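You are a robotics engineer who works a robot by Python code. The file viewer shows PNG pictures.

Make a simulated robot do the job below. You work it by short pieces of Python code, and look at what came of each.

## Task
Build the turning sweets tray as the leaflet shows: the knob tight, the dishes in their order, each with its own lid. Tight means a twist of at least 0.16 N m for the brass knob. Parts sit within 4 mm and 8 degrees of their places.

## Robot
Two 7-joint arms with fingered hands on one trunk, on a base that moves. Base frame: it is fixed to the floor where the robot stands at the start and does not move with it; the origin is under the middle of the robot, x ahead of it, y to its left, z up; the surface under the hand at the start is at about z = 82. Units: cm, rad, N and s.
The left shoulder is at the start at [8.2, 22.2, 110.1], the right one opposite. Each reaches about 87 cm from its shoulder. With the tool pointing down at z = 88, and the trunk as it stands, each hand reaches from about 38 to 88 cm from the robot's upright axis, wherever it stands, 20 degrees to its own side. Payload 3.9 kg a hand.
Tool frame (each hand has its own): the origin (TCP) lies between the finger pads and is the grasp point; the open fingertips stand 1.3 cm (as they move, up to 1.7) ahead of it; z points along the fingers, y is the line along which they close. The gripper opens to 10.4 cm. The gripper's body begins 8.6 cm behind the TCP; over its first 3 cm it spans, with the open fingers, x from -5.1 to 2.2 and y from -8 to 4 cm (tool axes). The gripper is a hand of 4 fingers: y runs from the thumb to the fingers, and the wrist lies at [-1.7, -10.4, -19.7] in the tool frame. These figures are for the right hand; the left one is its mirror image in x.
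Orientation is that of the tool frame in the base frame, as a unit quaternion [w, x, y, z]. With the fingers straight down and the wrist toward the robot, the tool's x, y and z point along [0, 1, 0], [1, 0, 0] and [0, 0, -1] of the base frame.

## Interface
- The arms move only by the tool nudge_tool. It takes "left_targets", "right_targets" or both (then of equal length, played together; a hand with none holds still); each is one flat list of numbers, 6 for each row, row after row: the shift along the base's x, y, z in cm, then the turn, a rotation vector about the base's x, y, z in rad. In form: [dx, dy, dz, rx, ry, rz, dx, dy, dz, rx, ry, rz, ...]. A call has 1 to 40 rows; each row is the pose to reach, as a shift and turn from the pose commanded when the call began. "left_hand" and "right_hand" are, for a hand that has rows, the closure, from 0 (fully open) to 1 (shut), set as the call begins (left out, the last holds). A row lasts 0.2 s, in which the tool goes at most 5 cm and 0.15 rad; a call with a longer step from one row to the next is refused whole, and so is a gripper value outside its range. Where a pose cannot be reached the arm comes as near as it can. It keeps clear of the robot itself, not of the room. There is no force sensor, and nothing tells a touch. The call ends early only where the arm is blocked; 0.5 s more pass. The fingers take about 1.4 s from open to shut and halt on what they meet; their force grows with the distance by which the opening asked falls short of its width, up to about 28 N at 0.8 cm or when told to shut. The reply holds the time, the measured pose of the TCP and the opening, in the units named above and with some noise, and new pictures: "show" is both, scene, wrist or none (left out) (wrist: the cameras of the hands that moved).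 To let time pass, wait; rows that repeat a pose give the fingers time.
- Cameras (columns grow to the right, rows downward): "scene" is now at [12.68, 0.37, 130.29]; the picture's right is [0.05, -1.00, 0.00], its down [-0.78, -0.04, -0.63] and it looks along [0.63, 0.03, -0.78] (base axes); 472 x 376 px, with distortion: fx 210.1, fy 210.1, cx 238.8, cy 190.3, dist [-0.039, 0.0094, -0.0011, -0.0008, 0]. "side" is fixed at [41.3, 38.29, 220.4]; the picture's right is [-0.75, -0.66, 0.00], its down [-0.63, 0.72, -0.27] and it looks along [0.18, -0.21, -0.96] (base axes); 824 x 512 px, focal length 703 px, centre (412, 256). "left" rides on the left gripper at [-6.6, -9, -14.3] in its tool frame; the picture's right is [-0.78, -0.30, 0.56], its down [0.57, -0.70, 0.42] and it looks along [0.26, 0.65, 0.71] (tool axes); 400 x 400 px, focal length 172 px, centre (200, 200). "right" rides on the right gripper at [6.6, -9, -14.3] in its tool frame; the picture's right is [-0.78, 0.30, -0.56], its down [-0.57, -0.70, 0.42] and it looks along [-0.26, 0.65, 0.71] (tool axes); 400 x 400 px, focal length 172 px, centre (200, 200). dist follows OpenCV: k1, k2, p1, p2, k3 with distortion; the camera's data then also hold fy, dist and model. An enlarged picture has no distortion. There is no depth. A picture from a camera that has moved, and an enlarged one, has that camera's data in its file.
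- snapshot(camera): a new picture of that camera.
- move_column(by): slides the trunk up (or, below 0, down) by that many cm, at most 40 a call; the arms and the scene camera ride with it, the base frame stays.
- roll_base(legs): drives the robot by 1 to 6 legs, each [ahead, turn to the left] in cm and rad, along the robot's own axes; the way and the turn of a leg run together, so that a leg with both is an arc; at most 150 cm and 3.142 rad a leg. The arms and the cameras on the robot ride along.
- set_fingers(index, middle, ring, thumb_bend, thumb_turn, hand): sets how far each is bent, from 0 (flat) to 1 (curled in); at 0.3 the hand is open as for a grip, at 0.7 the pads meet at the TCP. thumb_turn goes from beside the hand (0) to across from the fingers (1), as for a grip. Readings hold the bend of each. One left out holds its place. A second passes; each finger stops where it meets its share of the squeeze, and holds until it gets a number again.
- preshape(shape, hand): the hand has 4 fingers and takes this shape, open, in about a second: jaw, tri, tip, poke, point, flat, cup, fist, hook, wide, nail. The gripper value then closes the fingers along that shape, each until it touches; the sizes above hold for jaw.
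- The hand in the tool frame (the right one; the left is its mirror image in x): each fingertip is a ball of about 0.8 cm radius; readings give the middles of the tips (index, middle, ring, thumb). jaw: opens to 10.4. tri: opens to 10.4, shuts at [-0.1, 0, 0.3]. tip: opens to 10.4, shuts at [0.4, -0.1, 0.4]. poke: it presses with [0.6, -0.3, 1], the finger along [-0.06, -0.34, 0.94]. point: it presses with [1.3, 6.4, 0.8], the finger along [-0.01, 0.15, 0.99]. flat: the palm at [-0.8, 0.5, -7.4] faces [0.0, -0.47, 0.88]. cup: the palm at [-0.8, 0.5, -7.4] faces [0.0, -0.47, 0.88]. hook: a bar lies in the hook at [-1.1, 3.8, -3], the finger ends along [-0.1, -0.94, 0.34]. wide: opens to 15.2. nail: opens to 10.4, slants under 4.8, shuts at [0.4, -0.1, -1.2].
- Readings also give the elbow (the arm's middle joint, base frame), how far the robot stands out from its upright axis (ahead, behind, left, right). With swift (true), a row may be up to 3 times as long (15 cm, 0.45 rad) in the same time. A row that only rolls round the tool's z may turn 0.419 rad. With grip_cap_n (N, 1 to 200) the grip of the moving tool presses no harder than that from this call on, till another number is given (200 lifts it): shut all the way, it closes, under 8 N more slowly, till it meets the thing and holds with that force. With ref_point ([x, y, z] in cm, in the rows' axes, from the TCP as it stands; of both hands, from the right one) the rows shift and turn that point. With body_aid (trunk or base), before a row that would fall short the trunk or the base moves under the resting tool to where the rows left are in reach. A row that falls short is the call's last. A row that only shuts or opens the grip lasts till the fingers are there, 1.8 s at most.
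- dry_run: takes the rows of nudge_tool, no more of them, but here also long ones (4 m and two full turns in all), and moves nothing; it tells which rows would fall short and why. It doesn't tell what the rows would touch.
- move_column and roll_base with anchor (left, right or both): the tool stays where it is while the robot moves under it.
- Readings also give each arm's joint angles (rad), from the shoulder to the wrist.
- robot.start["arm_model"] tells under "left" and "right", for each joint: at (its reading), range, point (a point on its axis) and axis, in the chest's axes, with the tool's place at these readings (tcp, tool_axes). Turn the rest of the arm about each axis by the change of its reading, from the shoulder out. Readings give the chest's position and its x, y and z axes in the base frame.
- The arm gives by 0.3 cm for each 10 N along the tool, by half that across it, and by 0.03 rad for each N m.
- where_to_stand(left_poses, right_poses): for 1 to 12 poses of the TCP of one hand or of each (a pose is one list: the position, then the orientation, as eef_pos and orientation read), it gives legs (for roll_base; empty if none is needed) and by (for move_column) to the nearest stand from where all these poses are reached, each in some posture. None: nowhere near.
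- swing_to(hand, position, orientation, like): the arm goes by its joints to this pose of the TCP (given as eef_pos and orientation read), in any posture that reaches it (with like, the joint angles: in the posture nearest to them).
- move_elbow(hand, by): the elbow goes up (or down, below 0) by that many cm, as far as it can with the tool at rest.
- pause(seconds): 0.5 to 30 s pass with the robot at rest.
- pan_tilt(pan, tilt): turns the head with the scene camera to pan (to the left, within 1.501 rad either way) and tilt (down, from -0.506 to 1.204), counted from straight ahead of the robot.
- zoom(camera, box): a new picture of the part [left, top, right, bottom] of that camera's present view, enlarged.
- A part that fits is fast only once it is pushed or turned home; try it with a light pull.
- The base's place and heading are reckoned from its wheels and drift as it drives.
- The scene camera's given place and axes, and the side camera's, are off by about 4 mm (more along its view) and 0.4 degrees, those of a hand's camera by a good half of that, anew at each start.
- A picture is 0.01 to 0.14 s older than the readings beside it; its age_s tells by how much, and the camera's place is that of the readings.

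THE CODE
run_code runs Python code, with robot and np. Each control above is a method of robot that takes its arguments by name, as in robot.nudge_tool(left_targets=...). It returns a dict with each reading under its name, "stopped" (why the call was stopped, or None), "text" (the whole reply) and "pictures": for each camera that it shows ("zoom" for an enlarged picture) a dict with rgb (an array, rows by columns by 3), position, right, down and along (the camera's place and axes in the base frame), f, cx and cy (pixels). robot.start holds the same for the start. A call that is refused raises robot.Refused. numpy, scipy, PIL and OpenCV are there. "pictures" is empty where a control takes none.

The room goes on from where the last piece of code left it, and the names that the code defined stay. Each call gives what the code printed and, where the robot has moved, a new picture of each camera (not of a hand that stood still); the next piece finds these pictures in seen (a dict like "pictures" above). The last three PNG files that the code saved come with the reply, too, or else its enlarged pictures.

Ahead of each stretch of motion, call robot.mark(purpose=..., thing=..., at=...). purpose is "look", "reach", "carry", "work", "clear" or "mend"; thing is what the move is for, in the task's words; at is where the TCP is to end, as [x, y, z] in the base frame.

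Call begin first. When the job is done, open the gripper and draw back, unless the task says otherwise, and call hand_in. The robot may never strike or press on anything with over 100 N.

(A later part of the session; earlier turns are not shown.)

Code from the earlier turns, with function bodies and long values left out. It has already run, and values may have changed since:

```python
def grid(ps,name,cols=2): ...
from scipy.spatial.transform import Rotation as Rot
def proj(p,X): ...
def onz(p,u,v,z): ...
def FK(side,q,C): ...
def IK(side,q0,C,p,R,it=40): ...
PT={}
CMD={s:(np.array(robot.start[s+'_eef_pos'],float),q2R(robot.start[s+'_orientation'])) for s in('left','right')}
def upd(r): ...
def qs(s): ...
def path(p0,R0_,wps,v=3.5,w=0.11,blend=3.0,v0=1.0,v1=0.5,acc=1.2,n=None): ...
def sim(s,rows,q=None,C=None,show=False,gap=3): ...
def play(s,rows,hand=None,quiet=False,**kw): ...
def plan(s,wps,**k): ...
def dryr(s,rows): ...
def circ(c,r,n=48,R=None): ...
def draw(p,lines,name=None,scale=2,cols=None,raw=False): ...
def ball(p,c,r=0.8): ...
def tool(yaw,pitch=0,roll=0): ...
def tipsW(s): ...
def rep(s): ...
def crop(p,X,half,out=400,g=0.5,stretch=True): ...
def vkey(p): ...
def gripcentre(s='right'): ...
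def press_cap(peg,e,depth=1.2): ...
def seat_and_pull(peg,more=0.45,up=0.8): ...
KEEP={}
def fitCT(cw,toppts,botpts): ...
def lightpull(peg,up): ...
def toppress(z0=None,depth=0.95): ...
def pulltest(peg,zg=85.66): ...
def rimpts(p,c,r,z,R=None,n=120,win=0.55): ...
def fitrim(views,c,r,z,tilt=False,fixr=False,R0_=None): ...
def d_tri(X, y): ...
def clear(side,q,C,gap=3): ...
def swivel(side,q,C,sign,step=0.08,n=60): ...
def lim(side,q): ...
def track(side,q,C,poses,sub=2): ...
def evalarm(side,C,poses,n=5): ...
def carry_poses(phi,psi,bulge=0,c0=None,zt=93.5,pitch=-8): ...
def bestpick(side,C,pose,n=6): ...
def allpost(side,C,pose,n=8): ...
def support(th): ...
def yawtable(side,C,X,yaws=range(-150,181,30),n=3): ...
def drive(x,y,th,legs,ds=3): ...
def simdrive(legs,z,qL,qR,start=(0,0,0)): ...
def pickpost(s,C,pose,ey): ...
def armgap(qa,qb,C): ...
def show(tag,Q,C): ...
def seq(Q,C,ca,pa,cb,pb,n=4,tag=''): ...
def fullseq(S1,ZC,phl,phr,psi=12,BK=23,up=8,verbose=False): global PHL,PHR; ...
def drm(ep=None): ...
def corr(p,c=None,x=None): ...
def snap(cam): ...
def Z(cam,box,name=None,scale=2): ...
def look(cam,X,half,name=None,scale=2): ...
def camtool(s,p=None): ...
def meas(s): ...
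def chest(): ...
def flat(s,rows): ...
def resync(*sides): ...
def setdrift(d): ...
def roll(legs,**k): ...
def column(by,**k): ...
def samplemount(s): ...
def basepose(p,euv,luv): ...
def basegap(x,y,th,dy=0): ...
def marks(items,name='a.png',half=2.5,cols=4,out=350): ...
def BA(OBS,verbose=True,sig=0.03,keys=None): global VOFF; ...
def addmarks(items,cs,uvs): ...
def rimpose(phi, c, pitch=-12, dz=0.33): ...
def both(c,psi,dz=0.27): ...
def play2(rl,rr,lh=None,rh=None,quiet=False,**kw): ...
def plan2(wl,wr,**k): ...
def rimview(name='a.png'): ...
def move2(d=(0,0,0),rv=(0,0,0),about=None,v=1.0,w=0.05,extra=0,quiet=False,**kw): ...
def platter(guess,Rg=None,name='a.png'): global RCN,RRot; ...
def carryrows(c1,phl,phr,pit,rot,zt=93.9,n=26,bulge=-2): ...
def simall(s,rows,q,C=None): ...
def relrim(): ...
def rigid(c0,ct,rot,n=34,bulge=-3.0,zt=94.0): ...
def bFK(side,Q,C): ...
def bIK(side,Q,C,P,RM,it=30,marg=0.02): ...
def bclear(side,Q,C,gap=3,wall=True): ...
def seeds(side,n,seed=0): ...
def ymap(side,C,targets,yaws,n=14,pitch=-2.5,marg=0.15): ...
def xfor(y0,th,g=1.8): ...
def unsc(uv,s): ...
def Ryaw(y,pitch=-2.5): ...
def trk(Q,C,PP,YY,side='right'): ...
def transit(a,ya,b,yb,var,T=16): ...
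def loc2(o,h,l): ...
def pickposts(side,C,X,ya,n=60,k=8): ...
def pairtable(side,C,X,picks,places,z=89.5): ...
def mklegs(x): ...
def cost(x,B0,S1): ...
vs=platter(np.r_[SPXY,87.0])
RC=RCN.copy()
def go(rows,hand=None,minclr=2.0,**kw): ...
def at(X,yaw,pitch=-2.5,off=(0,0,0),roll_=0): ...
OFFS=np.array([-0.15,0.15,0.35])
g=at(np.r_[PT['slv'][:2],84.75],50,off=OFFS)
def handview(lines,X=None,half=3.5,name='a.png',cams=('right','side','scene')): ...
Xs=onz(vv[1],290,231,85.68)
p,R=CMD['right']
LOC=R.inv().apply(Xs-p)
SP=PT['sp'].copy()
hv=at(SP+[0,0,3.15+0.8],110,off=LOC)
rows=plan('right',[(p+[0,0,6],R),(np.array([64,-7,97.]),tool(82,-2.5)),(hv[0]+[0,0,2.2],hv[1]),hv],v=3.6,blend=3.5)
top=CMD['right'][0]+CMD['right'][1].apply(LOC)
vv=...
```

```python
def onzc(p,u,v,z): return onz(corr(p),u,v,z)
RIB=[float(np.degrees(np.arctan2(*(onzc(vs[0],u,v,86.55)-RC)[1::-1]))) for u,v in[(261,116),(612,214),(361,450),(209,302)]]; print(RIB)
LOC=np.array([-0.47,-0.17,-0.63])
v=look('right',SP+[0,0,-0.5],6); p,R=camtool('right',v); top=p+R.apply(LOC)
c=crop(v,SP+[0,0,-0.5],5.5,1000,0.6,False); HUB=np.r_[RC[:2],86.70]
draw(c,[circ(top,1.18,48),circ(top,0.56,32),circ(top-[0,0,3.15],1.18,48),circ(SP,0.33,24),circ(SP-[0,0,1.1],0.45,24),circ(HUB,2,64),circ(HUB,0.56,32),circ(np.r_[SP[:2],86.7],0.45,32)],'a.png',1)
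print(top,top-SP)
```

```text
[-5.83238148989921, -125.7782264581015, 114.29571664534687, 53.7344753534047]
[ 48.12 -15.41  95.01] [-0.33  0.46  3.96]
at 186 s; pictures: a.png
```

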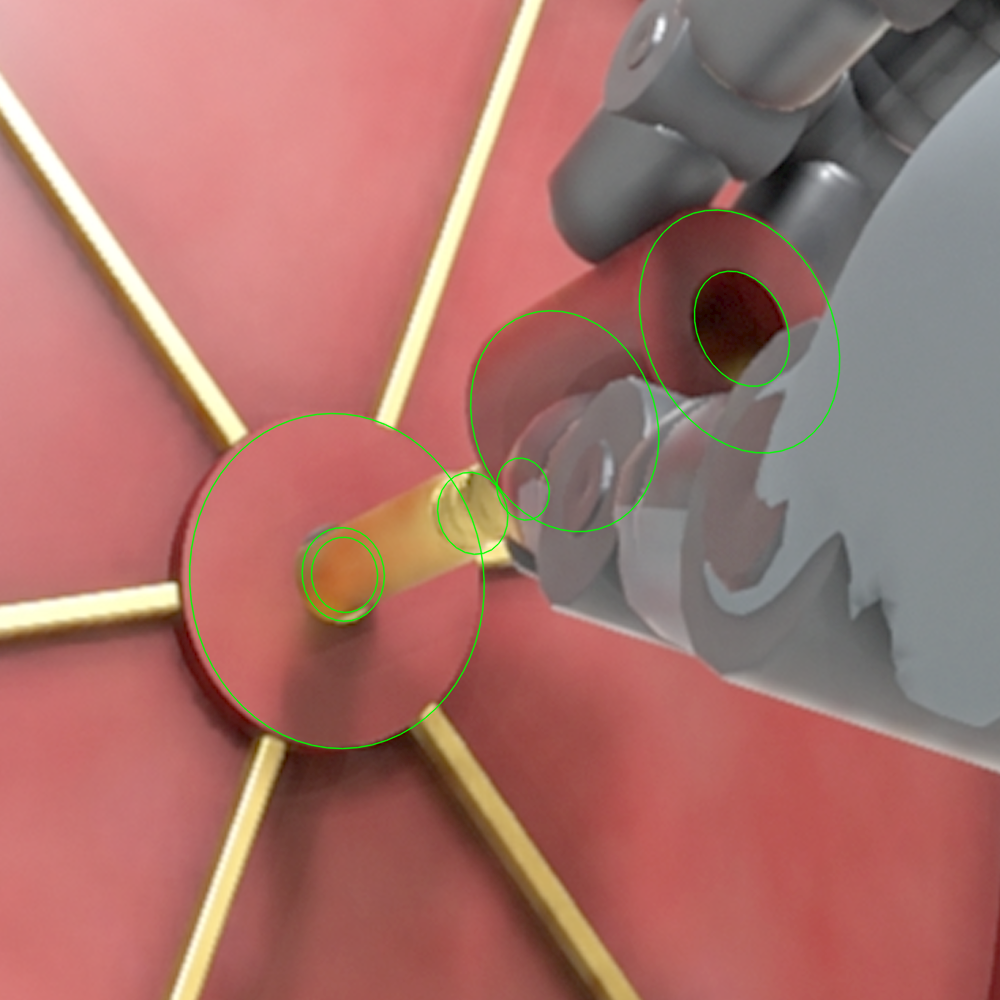

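```python
d=np.r_[SP[:2]-top[:2],0]; p,R=CMD['right']
rows=[(p+d*t+[0,0,z],R) for t,z in[(0.55,-0.15),(1,-0.35),(1,-0.6),(1,-0.95),(1,-1.3),(1,-1.6)]]
go(rows)
def sleeveview():
    global top
    v=look('right',SP+[0,0,-1.2],6); p,R=camtool('right',v); top=p+R.apply(LOC)
    c=crop(v,SP+[0,0,-1.2],4.5,900,0.6,False)
    draw(c,[circ(top,1.18,48),circ(top,0.56,32),circ(top-[0,0,3.15],1.18,48),circ(SP,0.33,24),circ(SP-[0,0,1.1],0.48,24),circ(HUB,2,64),circ(HUB,0.56,32)],'a.png',1); print(top,top-SP)
sleeveview()
```

```text
sim 6 rows [-0.8   0.61  1.02  1.87  1.74 -1.81 -1.52] (15.7, 'leaf', 'fing', 0) err 0.0 elb [ 18.36 -26.72 110.04] | every row is in reach
right t 187.7 stop None pos [ 48.03 -15.92  92.88] err [-0.12 -0.07  0.08] (read [ 0.08 -0.09  0.02] ) rot [-3.  1. -3.] w 1.15 
   q [-0.8   0.61  1.02  1.87  1.74 -1.81 -1.52] elb [18.08, -26.41, 110.0] chest [-6.49, 6.09, 124.96] clr (16.3, 'leaf', 'fing')
   tips [[0.7, 1.04, 0.4], [-1.1, 1.43, 0.39], [-3.0, -0.48, -6.43], [0.02, -1.81, 0.25]] bend [0.67, 0.65, 1.0, 0.63, 1.0]
[ 48.54 -15.95  93.51] [ 0.09 -0.08  2.47]
at 188 s; pictures: scene, right, side, a.png
```

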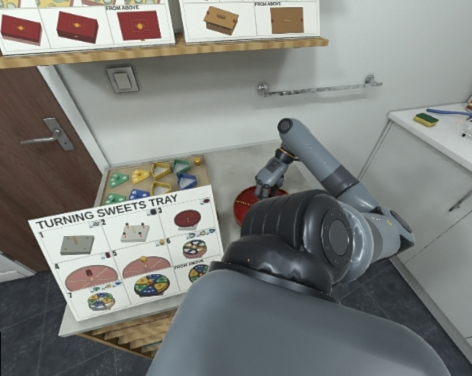

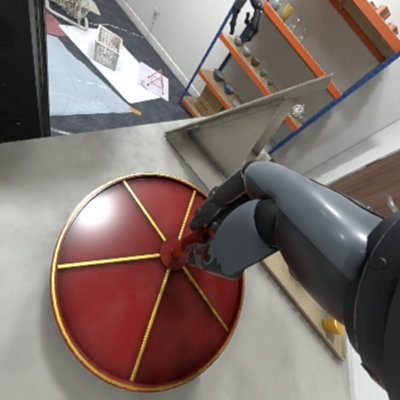

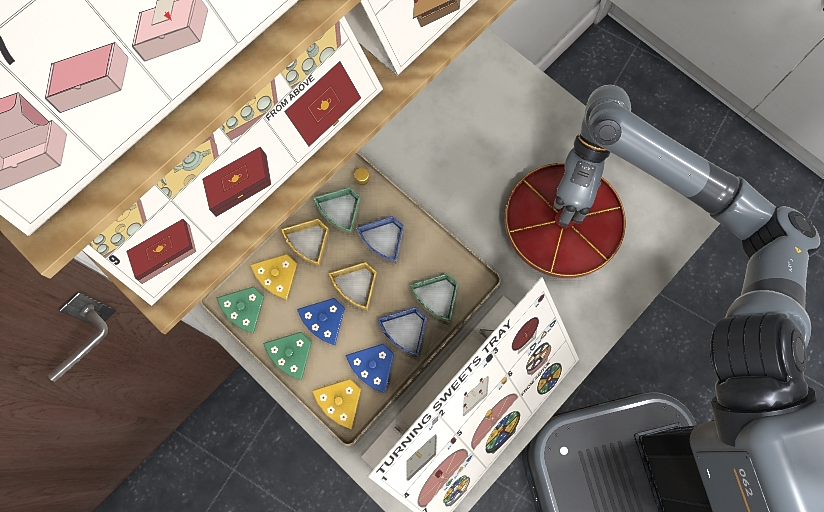

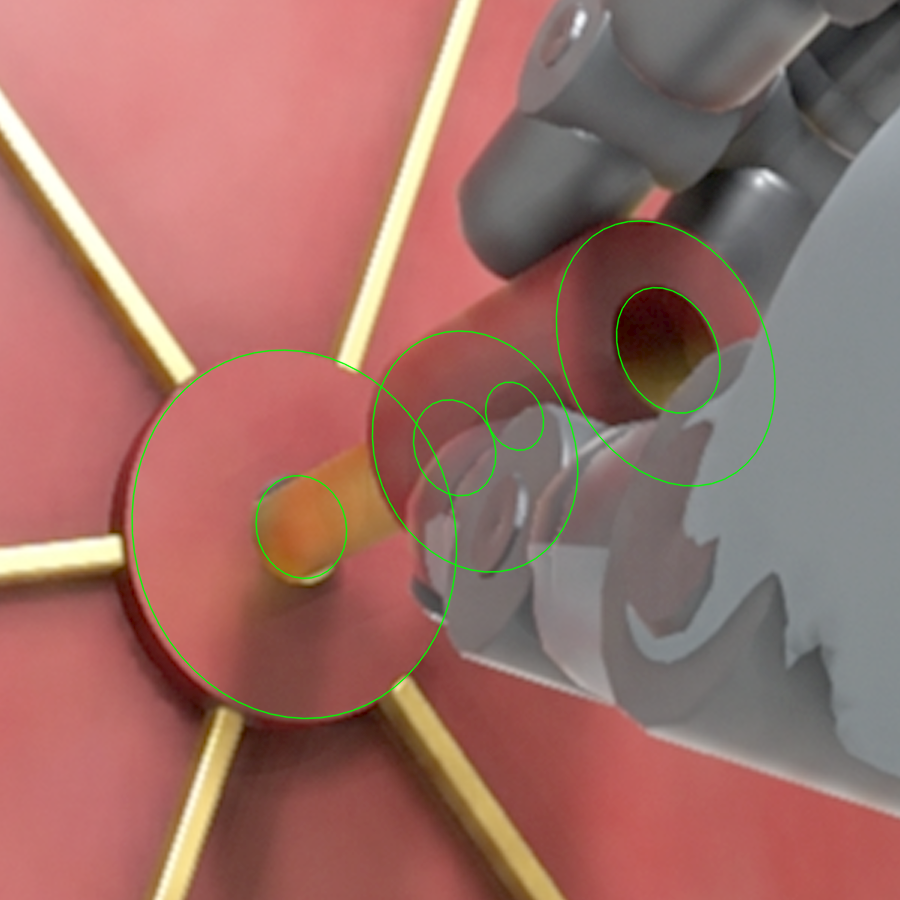

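```python
p,R=CMD['right']; d=np.array([-0.07,0.04,0])
rows=[(p+d*min(1,(k+1)/2)+[0,0,z],R) for k,z in enumerate([-0.25,-0.6,-1.1,-1.8,-2.5,-3.1,-3.5,-3.7])]
go(rows); sleeveview()
```

```text
sim 8 rows [-0.77  0.59  0.95  1.82  1.68 -1.77 -1.59] (16.2, 'leaf', 'fing', 0) err 0.01 elb [ 18.23 -26.07 109.05] | every row is in reach
right t 189.7 stop None pos [ 47.8  -15.89  89.27] err [-0.27 -0.08  0.17] (read [-0.1  -0.08  0.19] ) rot [-4. -2. -2.] w 1.25 
   q [-0.78  0.59  0.95  1.82  1.67 -1.77 -1.58] elb [17.72, -25.82, 109.26] chest [-6.54, 6.07, 124.97] clr (16.7, 'table', 'cam')
   tips [[0.7, 1.04, 0.4], [-1.1, 1.43, 0.39], [-3.0, -0.48, -6.43], [-0.09, -1.77, 0.28]] bend [0.67, 0.66, 1.0, 0.63, 1.0]
[ 48.31 -15.92  89.9 ] [-0.13 -0.05 -1.14]
at 190 s; pictures: scene, right, side, a.png
```

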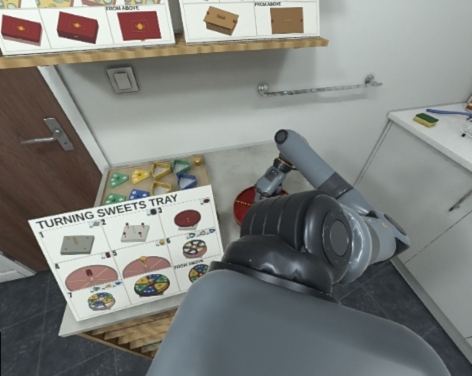

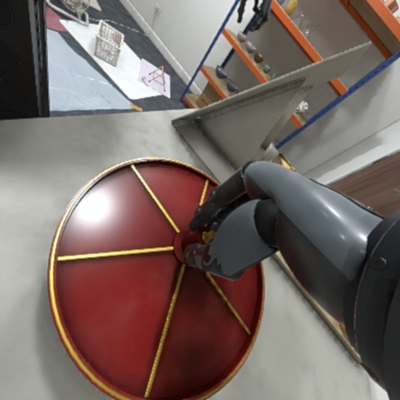

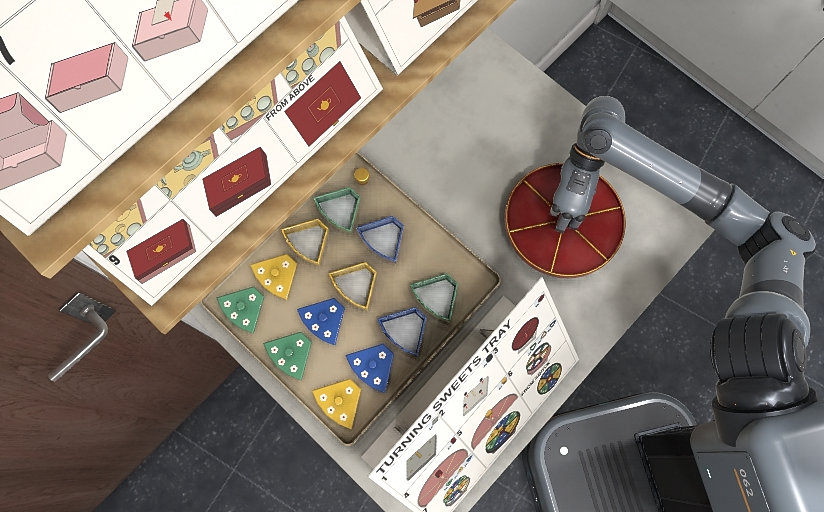

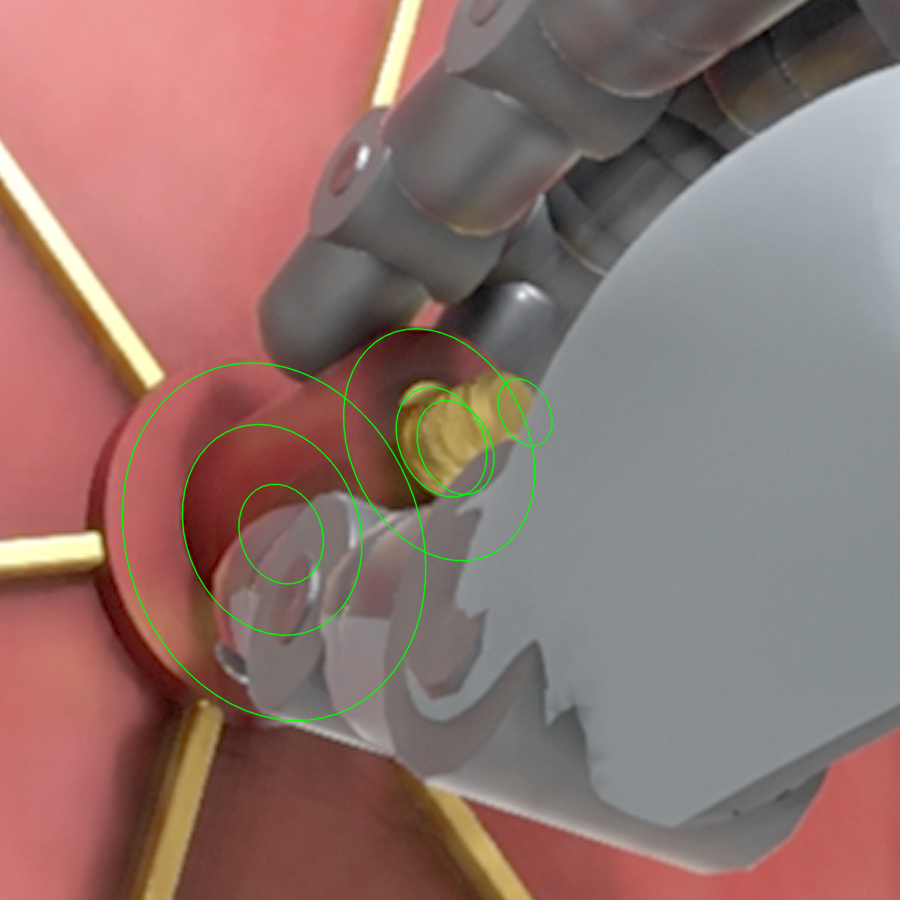

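```python
vk=[look('side',PT['knob']-[0,0,1.5],3),look('scene',PT['knob']-[0,0,1.5],3)]
K=PT['knob']
grid([draw(crop(v,K-[0,0,1.5],2.8,600,.8,False),[circ(K-[0,0,0.15],1.56,48),circ(K-[0,0,1.7],1.56,48),circ(K-[0,0,3.05],1.15,48)],scale=1) for v in vk],'a.png',2)
p,R=CMD['right']
for yw,pt in[(-10,-6),(-25,-6),(5,-6)]:
    g=at(np.r_[K[:2],84.75],yw,pt,off=(-0.2,0.1,0.35))
    r1=[(p+[0,0,z],R) for z in(0.0,0.2,1.2)]
    r1+=path(*r1[-1],[(p+[0,0,6.5],R),(np.array([68,-7,97.]),tool(55,-3)),(g[0]+[-0.8,0,5],g[1]),g],v=4,blend=3.5)
    q,w,e,el=sim('right',r1); print(yw,len(r1),q,w,e,el)
    for y2 in(170,200,220):
        hv=at(SP+[0,0,3.0],y2,pt,off=(-0.2,0.1,0.35))
        r2=path(*g,[(g[0]+[-0.8,0,6],g[1]),(np.array([73,-5,96.]),tool(yw+(y2-yw)*.35,pt)),(np.array([58,-12,98.]),tool(yw+(y2-yw)*.72,pt)),(hv[0]+[0,0,2.5],hv[1]),hv],v=4,blend=3.5)
        res=simall('right',r2,q); print('   to',y2,len(r2),res)
        q2=res[0]
        for yy in range(y2-10,0,-10):
            q2,e=IK('right',q2,chest(),*at(SP+[0,0,1.3],yy,pt,off=(-0.2,0.1,0.35)))
            if e>0.1 or lim('right',q2)<0.03: break
        print('      stroke ends at',yy,q2)
```

```text
-10 29 [ 0.36  0.79  0.19  0.77  0.13 -0.84  0.82] (0.8, 'leaf', 'elb', 28) 0.02 [ 39.51  -2.67 107.72]
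   to 170 35 (array([-0.97,  1.19,  0.72,  1.71,  1.96, -1.94, -2.33]), (1.1, 'wall', 'fing', 0), np.float64(0.02), np.float64(0.02), np.float64(0.15))
      stroke ends at 100 [-1.13  0.81  0.92  1.82  2.08 -1.41 -1.55]
   to 200 40 (array([-1.07,  1.36,  0.66,  1.84,  1.82, -1.92, -2.7 ]), (1.1, 'wall', 'fing', 0), np.float64(0.02), np.float64(0.02), np.float64(0.15))
      stroke ends at 120 [-1.13  1.    0.85  1.71  2.16 -1.55 -1.82]
   to 220 43 (array([-1.11,  1.37,  0.64,  1.98,  1.64, -1.92, -2.91]), (1.1, 'wall', 'fing', 0), np.float64(0.17), np.float64(0.02), np.float64(0.15))
      stroke ends at 120 [-1.13  1.    0.85  1.71  2.16 -1.55 -1.82]
-25 32 [ 0.48  0.77  0.13  0.62 -0.04 -0.94  1.13] (-1.8, 'leaf', 'elb', 31) 0.02 [ 40.46   0.32 108.89]
   to 170 38 (array([-0.97,  1.19,  0.72,  1.71,  1.96, -1.94, -2.33]), (-1.3, 'leaf', 'elb', 0), np.float64(0.02), np.float64(0.02), np.float64(0.15))
      stroke ends at 100 [-1.13  0.81  0.92  1.82  2.08 -1.41 -1.55]
   to 200 42 (array([-1.07,  1.36,  0.66,  1.84,  1.82, -1.92, -2.7 ]), (-1.2, 'leaf', 'elb', 0), np.float64(0.02), np.float64(0.02), np.float64(0.15))
      stroke ends at 120 [-1.13  1.    0.85  1.71  2.16 -1.55 -1.82]
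   to 220 46 (array([-1.11,  1.37,  0.64,  1.98,  1.64, -1.92, -2.91]), (-1.3, 'leaf', 'elb', 0), np.float64(0.18), np.float64(0.02), np.float64(0.15))
      stroke ends at 120 [-1.13  1.    0.85  1.71  2.16 -1.55 -1.82]
5 27 [ 0.3   0.83  0.22  0.83  0.39 -0.75  0.44] (0.7, 'wall', 'fing', 25) 0.02 [ 39.39  -4.61 107.91]
   to 170 33 (array([-0.97,  1.19,  0.72,  1.71,  1.96, -1.94, -2.33]), (0.8, 'wall', 'fing', 0), np.float64(0.02), np.float64(0.02), np.float64(0.15))
      stroke ends at 100 [-1.13  0.81  0.92  1.82  2.08 -1.41 -1.55]
   to 200 38 (array([-1.07,  1.36,  0.66,  1.84,  1.82, -1.92, -2.7 ]), (0.8, 'wall', 'fing', 0), np.float64(0.02), np.float64(0.02), np.float64(0.15))
      stroke ends at 120 [-1.13  1.    0.85  1.71  2.16 -1.55 -1.82]
   to 220 41 (array([-1.11,  1.37,  0.64,  1.98,  1.64, -1.92, -2.91]), (0.8, 'wall', 'fing', 0), np.float64(0.16), np.float64(0.02), np.float64(0.15))
      stroke ends at 120 [-1.13  1.    0.85  1.71  2.16 -1.55 -1.82]
at 190 s; pictures: a.png
```

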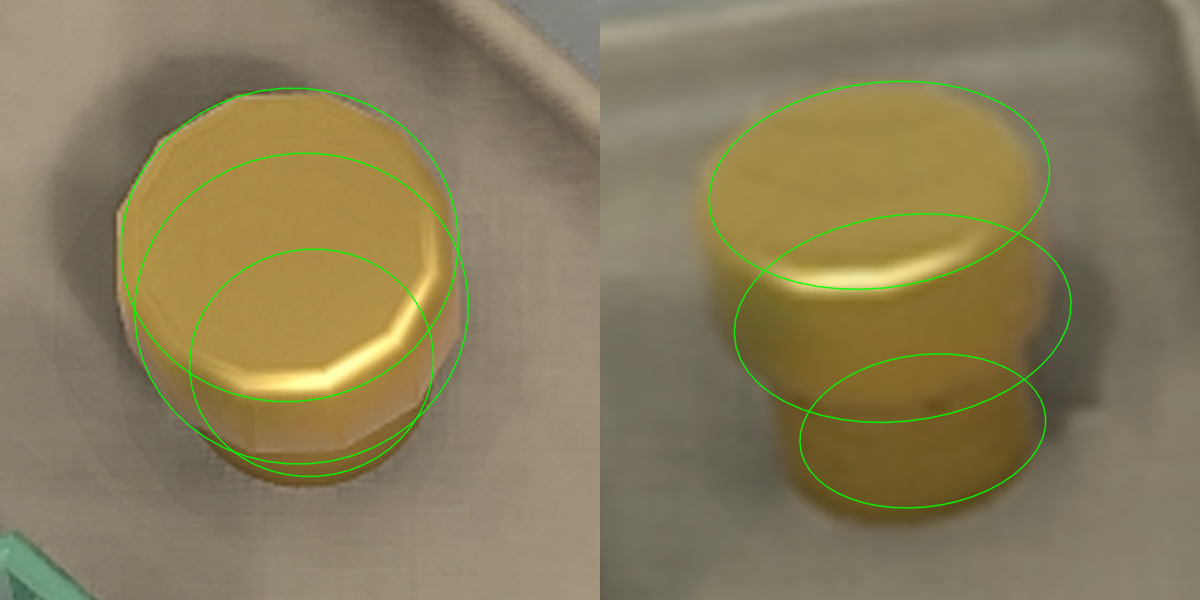

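```python
p,R=CMD['right']; C=chest(); OFFK=np.array([-0.2,0.1,0.35])
r0=[(p+[0,0,z],R) for z in(0.0,0.2,1.2)]; r0+=path(*r0[-1],[(p+[0,0,5.5],R),(np.array([55,-13,97.]),tool(92,-2.5))],v=3,blend=2.5)
q0=sim('right',r0)[0]; print(q0,FK('right',q0,C)['P'][3])
sw=swivel('right',q0,C,1,0.12,24)
for qq in sw[2::3]:
    print('start',qq,FK('right',qq,C)['P'][3])
    yw,pt=-8,-6; g=at(np.r_[K[:2],84.8],yw,pt,off=OFFK)
    r1=path(*r0[-1],[(np.array([70,-6,96.]),tool(45,-4)),(g[0]+[-0.8,0,5],g[1]),g],v=4,blend=3.5)
    res=simall('right',r1,qq); print('   pick',res)
    y2=205; hv=at(SP+[0,0,3.0],y2,pt,off=OFFK)
    r2=path(*g,[(g[0]+[-0.8,0,6],g[1]),(np.array([73,-5,96.]),tool(yw+(y2-yw)*.35,pt)),(np.array([58,-12,98.]),tool(yw+(y2-yw)*.72,pt)),(hv[0]+[0,0,2.5],hv[1]),hv],v=4,blend=3.5)
    res=simall('right',r2,res[0]); print('   to',y2,res,FK('right',res[0],C)['P'][3]); q2=res[0]
    for yy in range(y2-5,0,-5):
        q2,e=IK('right',q2,C,*at(SP+[0,0,1.3],yy,pt,off=OFFK))
        if e>0.1 or lim('right',q2)<0.03: break
    print('      stroke ends at',yy,q2,FK('right',q2,C)['P'][3])
```

```text
[-0.7   0.72  1.06  1.82  1.71 -1.68 -1.19] [ 22.34 -25.95 110.21]
start [-0.9   0.84  1.01  1.8   1.88 -1.49 -1.23] [ 22.1  -28.77 115.7 ]
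   pick (array([ 0.29,  0.94, -0.11,  0.83,  0.37, -0.8 ,  0.96]), (1.0, 'wall', 'fing', 21), np.float64(0.02), np.float64(0.26), np.float64(0.19))
   to 205 (array([-1.08,  1.37,  0.65,  1.87,  1.79, -1.92, -2.75]), (1.1, 'wall', 'fing', 0), np.float64(0.02), np.float64(0.02), np.float64(0.2)) [ 31.45 -26.31 126.29]
      stroke ends at 125 [-1.13  1.05  0.83  1.69  2.17 -1.58 -1.89] [ 23.93 -29.92 122.64]
start [-1.1   0.98  0.97  1.78  2.07 -1.32 -1.31] [ 22.75 -30.13 121.47]
   pick (array([ 0.31,  1.14, -0.51,  0.89,  0.61, -0.72,  1.18]), (1.0, 'wall', 'fing', 21), np.float64(0.02), np.float64(0.06), np.float64(0.37))
   to 205 (array([-1.09,  1.37,  0.65,  1.87,  1.79, -1.92, -2.75]), (1.1, 'wall', 'fing', 0), np.float64(0.02), np.float64(0.02), np.float64(0.41)) [ 31.45 -26.3  126.32]
      stroke ends at 130 [-1.12  1.08  0.81  1.67  2.17 -1.61 -1.95] [ 24.9  -29.61 122.96]
at 190 s; pictures: none, as the robot has not moved
```

```python
def sim2(rows,q=None,C=None,sub=1):
    C=C or chest(); q=qs('right') if q is None else q; Q=[]; em=0
    for p,R in rows: q,e=IK('right',q,C,p,R); Q.append(q); em=max(em,e)
    Q=np.array(Q); c=bclear('right',Q,C,wall=False); k=int(c.argmin())
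    return Q[-1],dict(clr=round(float(c[k]),1),k=k,what=clear('right',Q[k],C)[1:],err=round(float(em),2),dq=round(float(np.abs(np.diff(Q,axis=0)).max()),2) if len(Q)>1 else 0,elb=FK('right',Q[-1],C)['P'][3].round(0).tolist())
for qq in sw[1:6:2]:
    print('start',qq,FK('right',qq,C)['P'][3])
    yw,pt=-8,-6; g=at(np.r_[K[:2],84.8],yw,pt,off=OFFK)
    r1=path(*r0[-1],[(np.array([70,-6,96.]),tool(45,-4)),(g[0]+[-0.8,0,5],g[1]),g],v=4,blend=3.5)
    q1,i=sim2(r1,qq); print('   pick',q1,i)
    y2=200; hv=at(SP+[0,0,3.0],y2,pt,off=OFFK)
    r2=path(*g,[(g[0]+[-0.8,0,6],g[1]),(np.array([73,-5,96.]),tool(yw+(y2-yw)*.35,pt)),(np.array([58,-12,98.]),tool(yw+(y2-yw)*.72,pt)),(hv[0]+[0,0,2.5],hv[1]),hv],v=4,blend=3.5)
    q2,i=sim2(r2,q1); print('   to',y2,q2,i)
    for yy in range(y2-5,0,-5):
        q3,e=IK('right',q2,C,*at(SP+[0,0,1.3],yy,pt,off=OFFK))
        if e>0.1: break
        q2=q3
        if yy%40==0: print('       ',yy,q2)
    print('      stroke ends at',yy,q2,FK('right',q2,C)['P'][3])
```

```text
start [-0.83  0.8   1.02  1.81  1.82 -1.56 -1.21] [ 22.08 -27.99 113.8 ]
   pick [ 0.31  0.89  0.01  0.82  0.3  -0.81  0.89] {'clr': 2.9, 'k': 21, 'what': ('wall', 'fing'), 'err': 0.02, 'dq': 0.17, 'elb': [40.0, -5.0, 109.0]}
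   to 200 [-1.07  1.35  0.66  1.84  1.82 -1.92 -2.7 ] {'clr': 3.6, 'k': 0, 'what': ('wall', 'fing'), 'err': 0.02, 'dq': 0.18, 'elb': [31.0, -26.0, 126.0]}
        160 [-1.04  1.23  0.69  1.66  2.06 -1.8  -2.28]
        120 [-1.13  1.    0.85  1.71  2.16 -1.55 -1.82]
        80 [-1.13  0.61  0.97  1.97  1.94 -1.25 -1.26]
        40 [-1.13  0.27  0.91  2.29  1.38 -0.94 -0.52]
      stroke ends at 25 [-1.13  0.2   0.86  2.36  1.15 -0.89 -0.29] [  3.13 -25.5  112.35]
start [-0.97  0.89  0.99  1.79  1.94 -1.43 -1.25] [ 22.23 -29.39 117.62]
   pick [ 0.29  1.01 -0.24  0.85  0.46 -0.78  1.03] {'clr': 4.8, 'k': 21, 'what': ('wall', 'fing'), 'err': 0.02, 'dq': 0.21, 'elb': [41.0, -7.0, 111.0]}
   to 200 [-1.07  1.35  0.66  1.84  1.82 -1.92 -2.7 ] {'clr': 5.6, 'k': 0, 'what': ('wall', 'fing'), 'err': 0.02, 'dq': 0.24, 'elb': [31.0, -26.0, 126.0]}
        160 [-1.04  1.23  0.69  1.66  2.06 -1.8  -2.28]
        120 [-1.13  1.    0.85  1.71  2.16 -1.55 -1.82]
        80 [-1.13  0.61  0.97  1.97  1.94 -1.25 -1.26]
        40 [-1.13  0.27  0.91  2.29  1.38 -0.94 -0.52]
      stroke ends at 25 [-1.13  0.2   0.86  2.36  1.15 -0.89 -0.29] [  3.13 -25.5  112.35]
start [-1.1   0.98  0.97  1.78  2.07 -1.32 -1.31] [ 22.75 -30.13 121.47]
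   pick [ 0.31  1.14 -0.51  0.89  0.61 -0.72  1.18] {'clr': 6.5, 'k': 21, 'what': ('wall', 'fing'), 'err': 0.02, 'dq': 0.37, 'elb': [42.0, -8.0, 113.0]}
   to 200 [-1.07  1.35  0.66  1.84  1.82 -1.92 -2.7 ] {'clr': 6.6, 'k': 23, 'what': ('shelf', 'wrist'), 'err': 0.02, 'dq': 0.41, 'elb': [31.0, -26.0, 126.0]}
        160 [-1.04  1.23  0.69  1.66  2.06 -1.8  -2.28]
        120 [-1.13  1.    0.85  1.71  2.16 -1.55 -1.82]
        80 [-1.13  0.61  0.97  1.97  1.94 -1.25 -1.26]
        40 [-1.13  0.27  0.91  2.29  1.38 -0.94 -0.52]
      stroke ends at 25 [-1.13  0.2   0.86  2.36  1.15 -0.89 -0.29] [  3.13 -25.5  112.35]
at 190 s; pictures: none, as the robot has not moved
```

```python
robot.mark(purpose='clear',thing='red sleeve',at=[55,-13,97])
go(r0,hand=0.58)
g=at(np.r_[K[:2],84.8],-8,-6,off=OFFK)
robot.mark(purpose='reach',thing='brass knob',at=[round(float(x),1) for x in g[0]])
r=upd(robot.move_elbow(hand='right',by=7.5)); print(r['stopped']); rep('right')
v=look('side',SP-[0,0,2],3.5); v2=look('right',SP-[0,0,2],3.5); v3=look('side',K,3)
L=[circ(np.r_[SP[:2],89.87],1.18,48),circ(SP,0.33,24),circ(HUB,2,64)]
grid([draw(crop(v,SP-[0,0,2],3.2,560,.7,False),L,scale=1),draw(crop(v2,SP-[0,0,2],3.2,560,.7,False),L,scale=1),draw(crop(v3,K,2.6,560,.8,False),[circ(K-[0,0,.15],1.58,48)],scale=1)],'a.png',3)
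```

```text
sim 11 rows [-0.7   0.72  1.06  1.82  1.71 -1.68 -1.19] (15.5, 'leaf', 'fing', 6) err 0.02 elb [ 22.34 -25.95 110.21] | every row is in reach
right t 193.3 stop None pos [ 55.01 -12.99  97.17] err [0.01 0.01 0.17] (read [ 0.12 -0.07  0.05] ) rot [-2.  2.  4.] w 4.37 
   q [-0.71  0.73  1.06  1.81  1.72 -1.68 -1.19] elb [22.41, -26.02, 110.61] chest [-6.36, 6.08, 125.04] clr (15.4, 'shelf', 'wrist')
   tips [[0.87, 3.03, 0.4], [-1.03, 3.01, 0.43], [-2.98, -0.8, -5.39], [0.01, -3.07, 0.36]] bend [0.53, 0.53, 0.95, 0.53, 1.0]
None
right t 194.4 stop None pos [ 54.97 -13.19  97.17] err [-0.03 -0.19  0.17] (read [ 0.01 -0.14  0.09] ) rot [-1.  1.  5.] w 4.37 
   q [-0.96  0.88  0.99  1.79  1.93 -1.45 -1.26] elb [22.09, -28.8, 117.42] chest [-6.36, 6.22, 125.14] clr (15.1, 'shelf', 'wrist')
   tips [[0.87, 3.03, 0.4], [-1.03, 3.01, 0.43], [-2.98, -0.8, -5.39], [0.01, -3.07, 0.36]] bend [0.53, 0.53, 0.95, 0.53, 1.0]
at 194 s; pictures: scene, right, side, a.png
```

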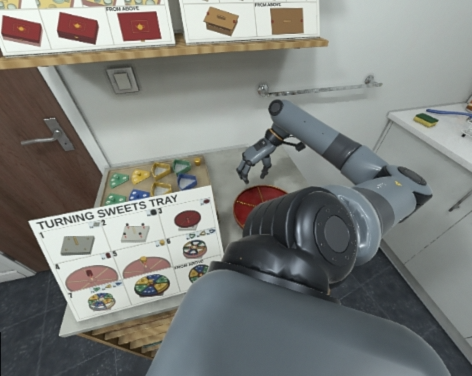

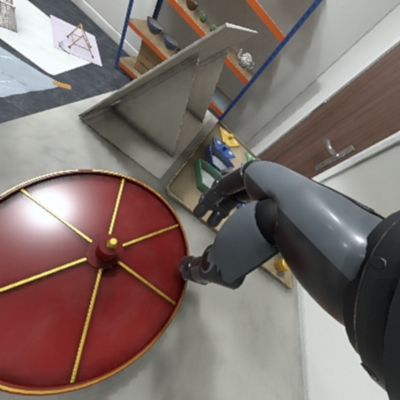

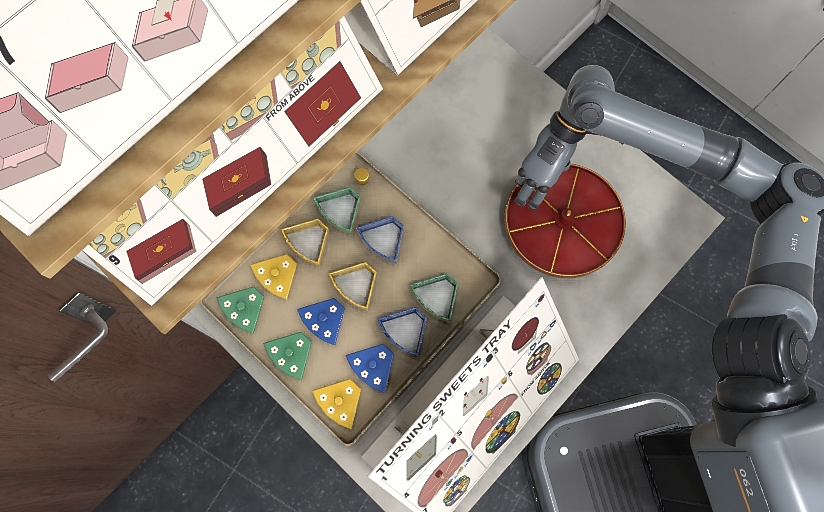

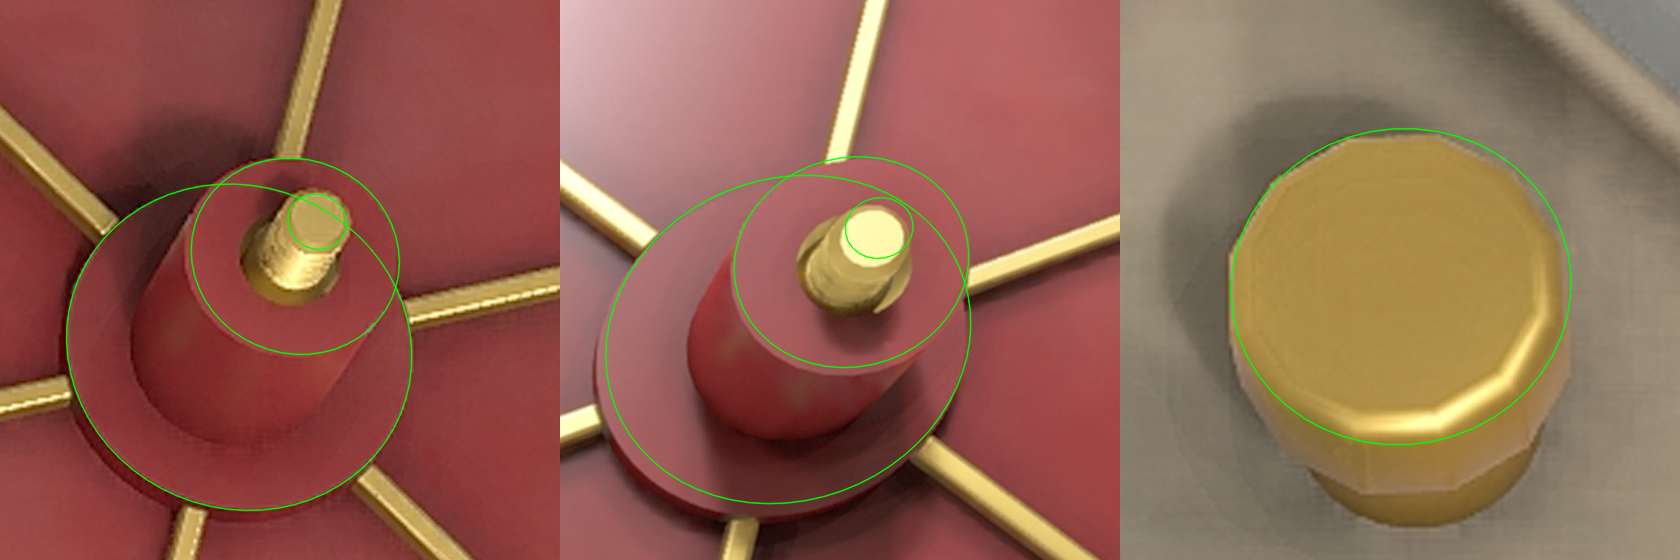

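```python
K=np.array([86.08,3.54,85.58]); g=at(np.r_[K[:2],84.85],-16,-6,off=OFFK)
r1=plan('right',[(np.array([70,-6,96.]),tool(42,-4)),(g[0]+[-0.6,0,5],g[1]),(g[0]+[0,0,2.0],g[1]),g],v=4,blend=3.5)
print(sim2(r1))
go(r1,minclr=0.5)
vv=handview([circ(K-[0,0,.15],1.58,48),circ(K-[0,0,3.1],1.15,48)],half=4)
```

```text
(array([ 0.33,  0.97, -0.23,  0.81,  0.35, -0.86,  1.17]), {'clr': 3.2, 'k': 22, 'what': ('wall', 'fing'), 'err': 0.02, 'dq': 0.21, 'elb': [41.0, -5.0, 110.0]})
sim 23 rows [ 0.33  0.97 -0.23  0.81  0.35 -0.86  1.17] (0.9, 'wall', 'fing', 20) err 0.02 elb [ 41.04  -5.24 110.44] | every row is in reach
right t 199.4 stop None pos [86.13  3.73 85.11] err [ 0.12 -0.04 -0.07] (read [-0.06 -0.05 -0.12] ) rot [-4.  2. -1.] w 4.37 
   q [ 0.34  0.91 -0.1   0.8   0.26 -0.89  1.1 ] elb [40.34, -4.26, 109.25] chest [-6.41, 6.11, 125.0] clr (0.9, 'wall', 'fing')
   tips [[0.87, 3.03, 0.4], [-1.03, 3.01, 0.43], [-2.98, -0.8, -5.39], [0.01, -3.07, 0.36]] bend [0.53, 0.53, 0.95, 0.53, 1.0]
at 199 s; pictures: scene, right, side, a.png
```

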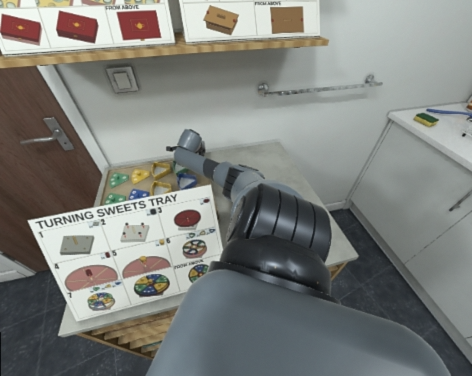

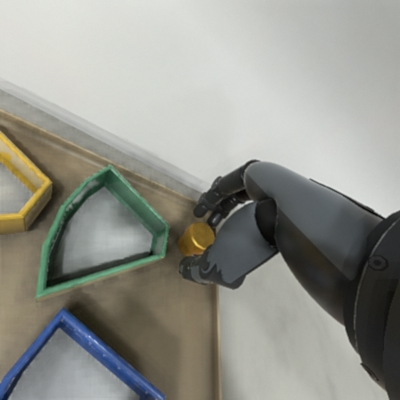

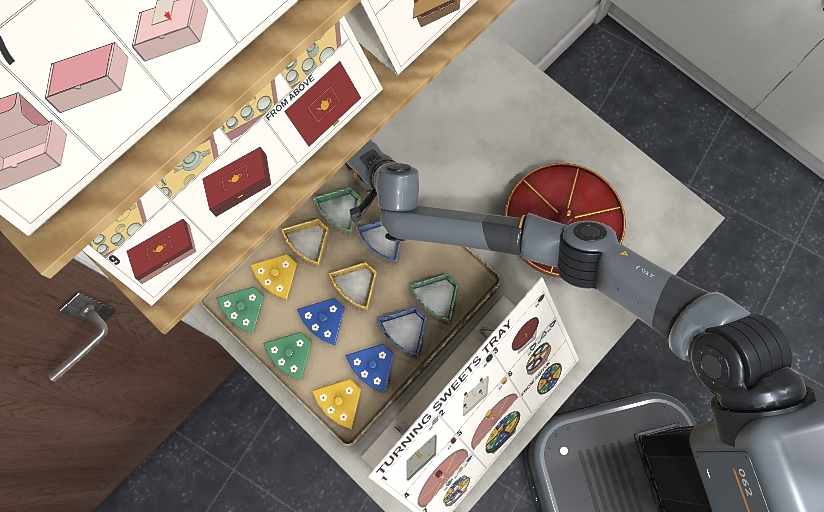

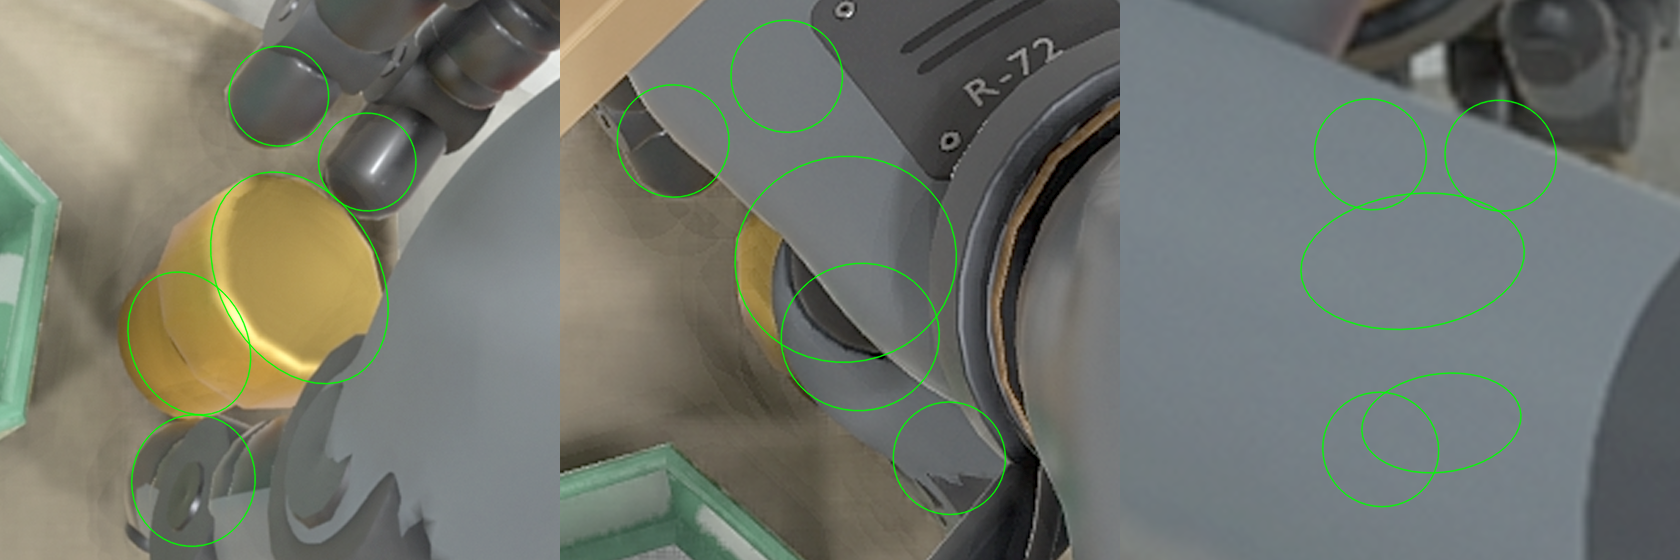

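```python
KEEP['atknob']=[look('right',(84.7,11,84),7),look('right',K-[0,0,1.5],3.5)]
play('right',[CMD['right']]*3,hand=1,grip_cap_n=14)
gc,gr_=gripcentre(); print(gc,gr_)
def knoblines(top,ax=(0,0,1.),ph=-19):
    ax=np.array(ax,float); Q=Rot.align_vectors([ax],[[0,0,1.]])[0]
    pol=lambda r,dz:top+Q.apply(np.array([[r*np.cos(a),r*np.sin(a),dz] for a in np.radians(ph+15+30*np.arange(13))]))
    return [pol(1.6,-0.17),pol(1.6,-1.5),circ(top-3.15*ax,1.2,48,Q)]
v=look('right',K-[0,0,1.5],3.5)
c0=crop(KEEP['atknob'][1],K-[0,0,1.4],3,800,.7,False); c1=crop(v,K-[0,0,1.4],3,800,.7,False)
grid([draw(c0,knoblines(K),scale=1),draw(c1,knoblines(K),scale=1)],'a.png',2)
```

```text
right t 201.8 stop None pos [86.13  3.67 85.16] err [ 0.12 -0.1  -0.03] (read [ 0.03 -0.2   0.07] ) rot [-4.  1. -0.] w 2.28 
   q [ 0.34  0.91 -0.09  0.8   0.27 -0.89  1.1 ] elb [40.68, -4.41, 109.46] chest [-6.38, 6.11, 124.99] clr (0.9, 'wall', 'fing')
   tips [[0.78, 1.82, 0.35], [-1.08, 1.84, 0.35], [-3.01, -0.63, -6.41], [-0.02, -2.08, 0.3]] bend [0.62, 0.62, 1.0, 0.6, 1.0]
[-0.17 -0.02] 2.0682289076570033
at 202 s; pictures: scene, right, side, a.png
```

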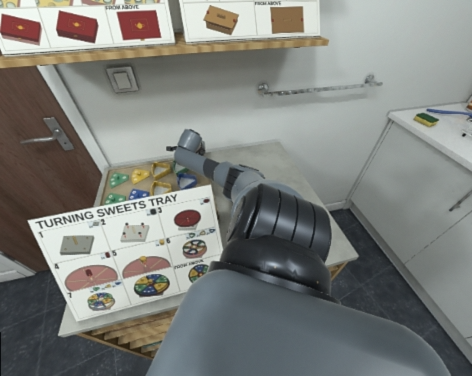

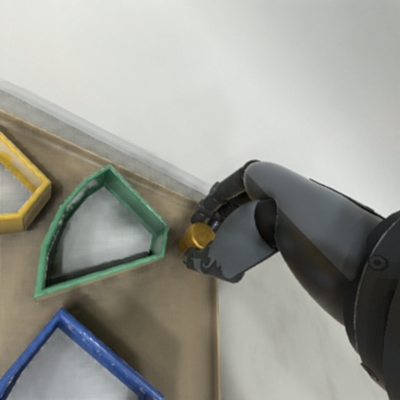

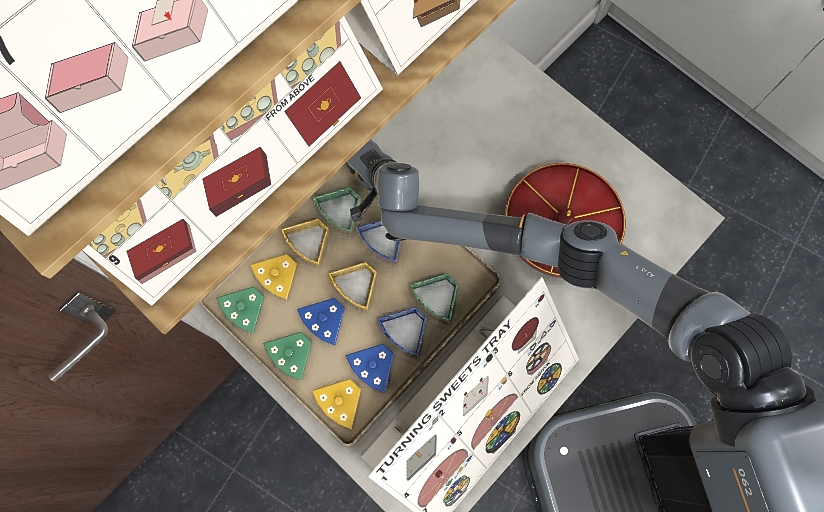

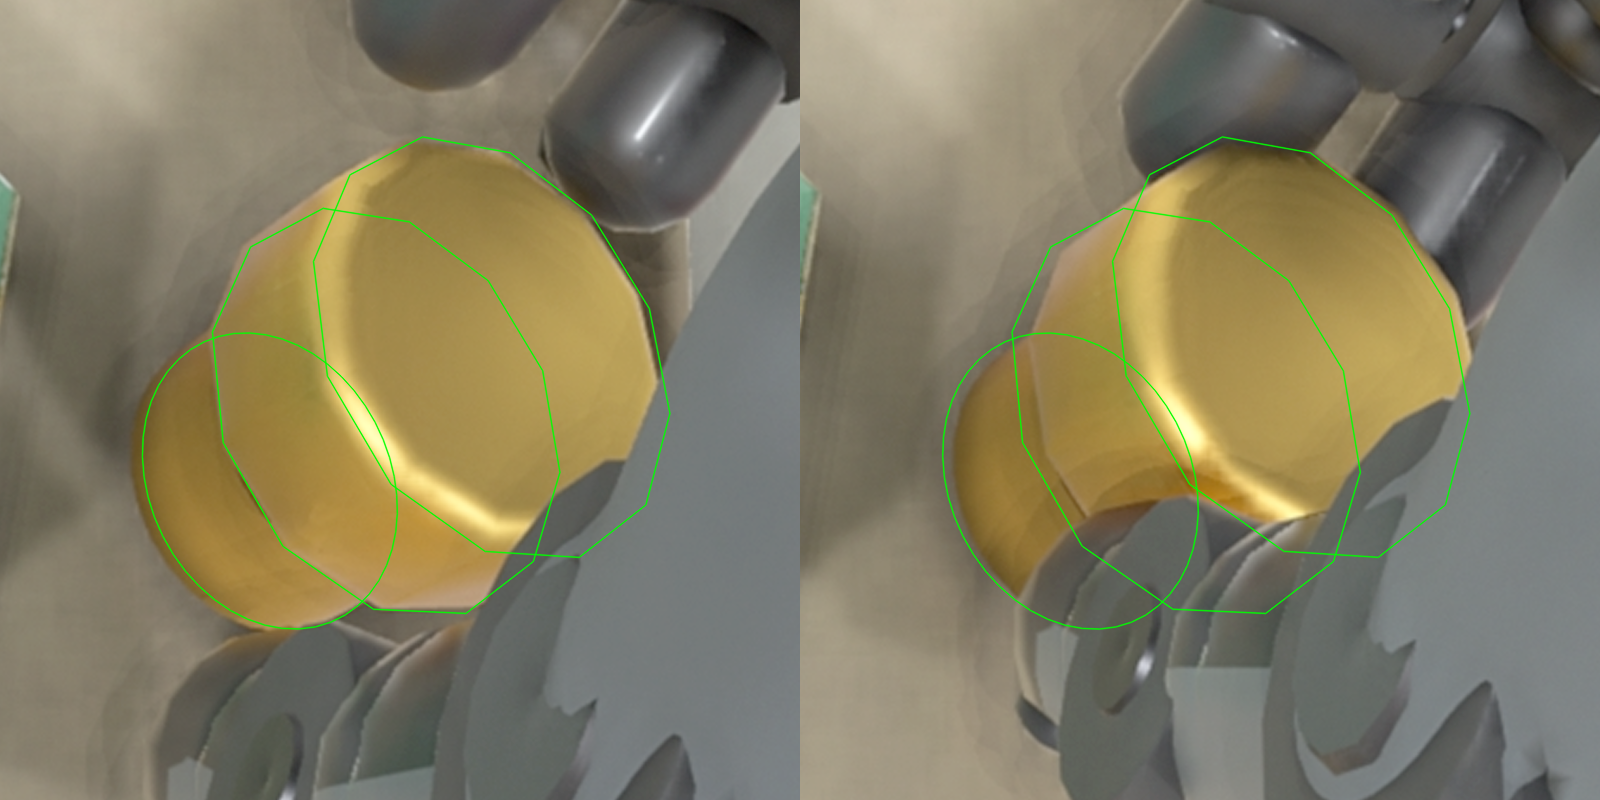

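```python
uv=proj(corr(c1),K)+[17,3]; Xk=onzc(c1,*uv,85.58); p,R=camtool('right',v); LOCK=R.inv().apply(Xk-p); AXK=R.inv().apply([0,0,1.]); print(Xk,LOCK,AXK)
robot.mark(purpose='carry',thing='brass knob',at=[48.4,-15.9,93.2])
yw,pt,y2=-16,-6,198; g=CMD['right']; HK=3.17
hv=at(SP+[0,0,HK+0.7],y2,pt,off=LOCK)
r2=plan('right',[(g[0]+[-0.6,0,6],g[1]),(np.array([73,-5,96.]),tool(yw+(y2-yw)*.35,pt)),(np.array([58,-12,98.]),tool(yw+(y2-yw)*.72,pt)),(hv[0]+[0,0,2.0],hv[1]),hv],v=4.4,w=0.135,blend=3.5)
print(len(r2),sim2(r2))
go(r2,minclr=0.5)
def knobview(name='a.png',cam='right',dz=0):
    global top
    v=look(cam,SP+[0,0,0],6); p,R=camtool('right',v if cam=='right' else None); top=p+R.apply(LOCK)
    c=crop(v,SP+[0,0,0],4.8,1000,0.65,False); yaw=np.degrees(np.arctan2(*R.apply([0,1,0])[1::-1]))
    draw(c,knoblines(top,R.apply(AXK),yaw-3)+[circ(SP,0.33,24),circ(np.r_[SP[:2],89.85],1.18,48),circ(np.r_[SP[:2],89.85],0.56,48),circ(HUB,2,64)],name,1); print(top,top-SP,R.apply(AXK)); return c
ck=knobview()
```

```text
[86.1   3.39 85.58] [-0.28  0.1  -0.41] [-0.    0.1  -0.99]
35 (array([-1.06,  1.33,  0.67,  1.84,  1.83, -1.94, -2.67]), {'clr': 3.0, 'k': 0, 'what': ('wall', 'fing'), 'err': 0.01, 'dq': 0.24, 'elb': [31.0, -27.0, 125.0]})
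sim 35 rows [-1.06  1.33  0.67  1.84  1.83 -1.94 -2.67] (1.0, 'wall', 'fing', 0) err 0.01 elb [ 31.04 -26.66 125.44] | every row is in reach
right t 209.2 stop None pos [ 48.56 -16.41  94.62] err [-0.02 -0.3   0.13] (read [ 0.07 -0.25  0.06] ) rot [ 2.  3. -3.] w 2.27 
   q [-1.02  1.3   0.66  1.84  1.8  -1.97 -2.67] elb [30.15, -26.37, 124.67] chest [-6.33, 6.04, 125.15] clr (12.2, 'leaf', 'wrist')
   tips [[0.78, 1.82, 0.35], [-1.08, 1.84, 0.35], [-2.94, -0.61, -6.41], [-0.02, -2.08, 0.3]] bend [0.62, 0.62, 1.0, 0.6, 1.0]
[ 48.42 -16.16  95.04] [-0.02 -0.3   4.  ] [0. 0. 1.]
at 209 s; pictures: scene, right, side, a.png
```

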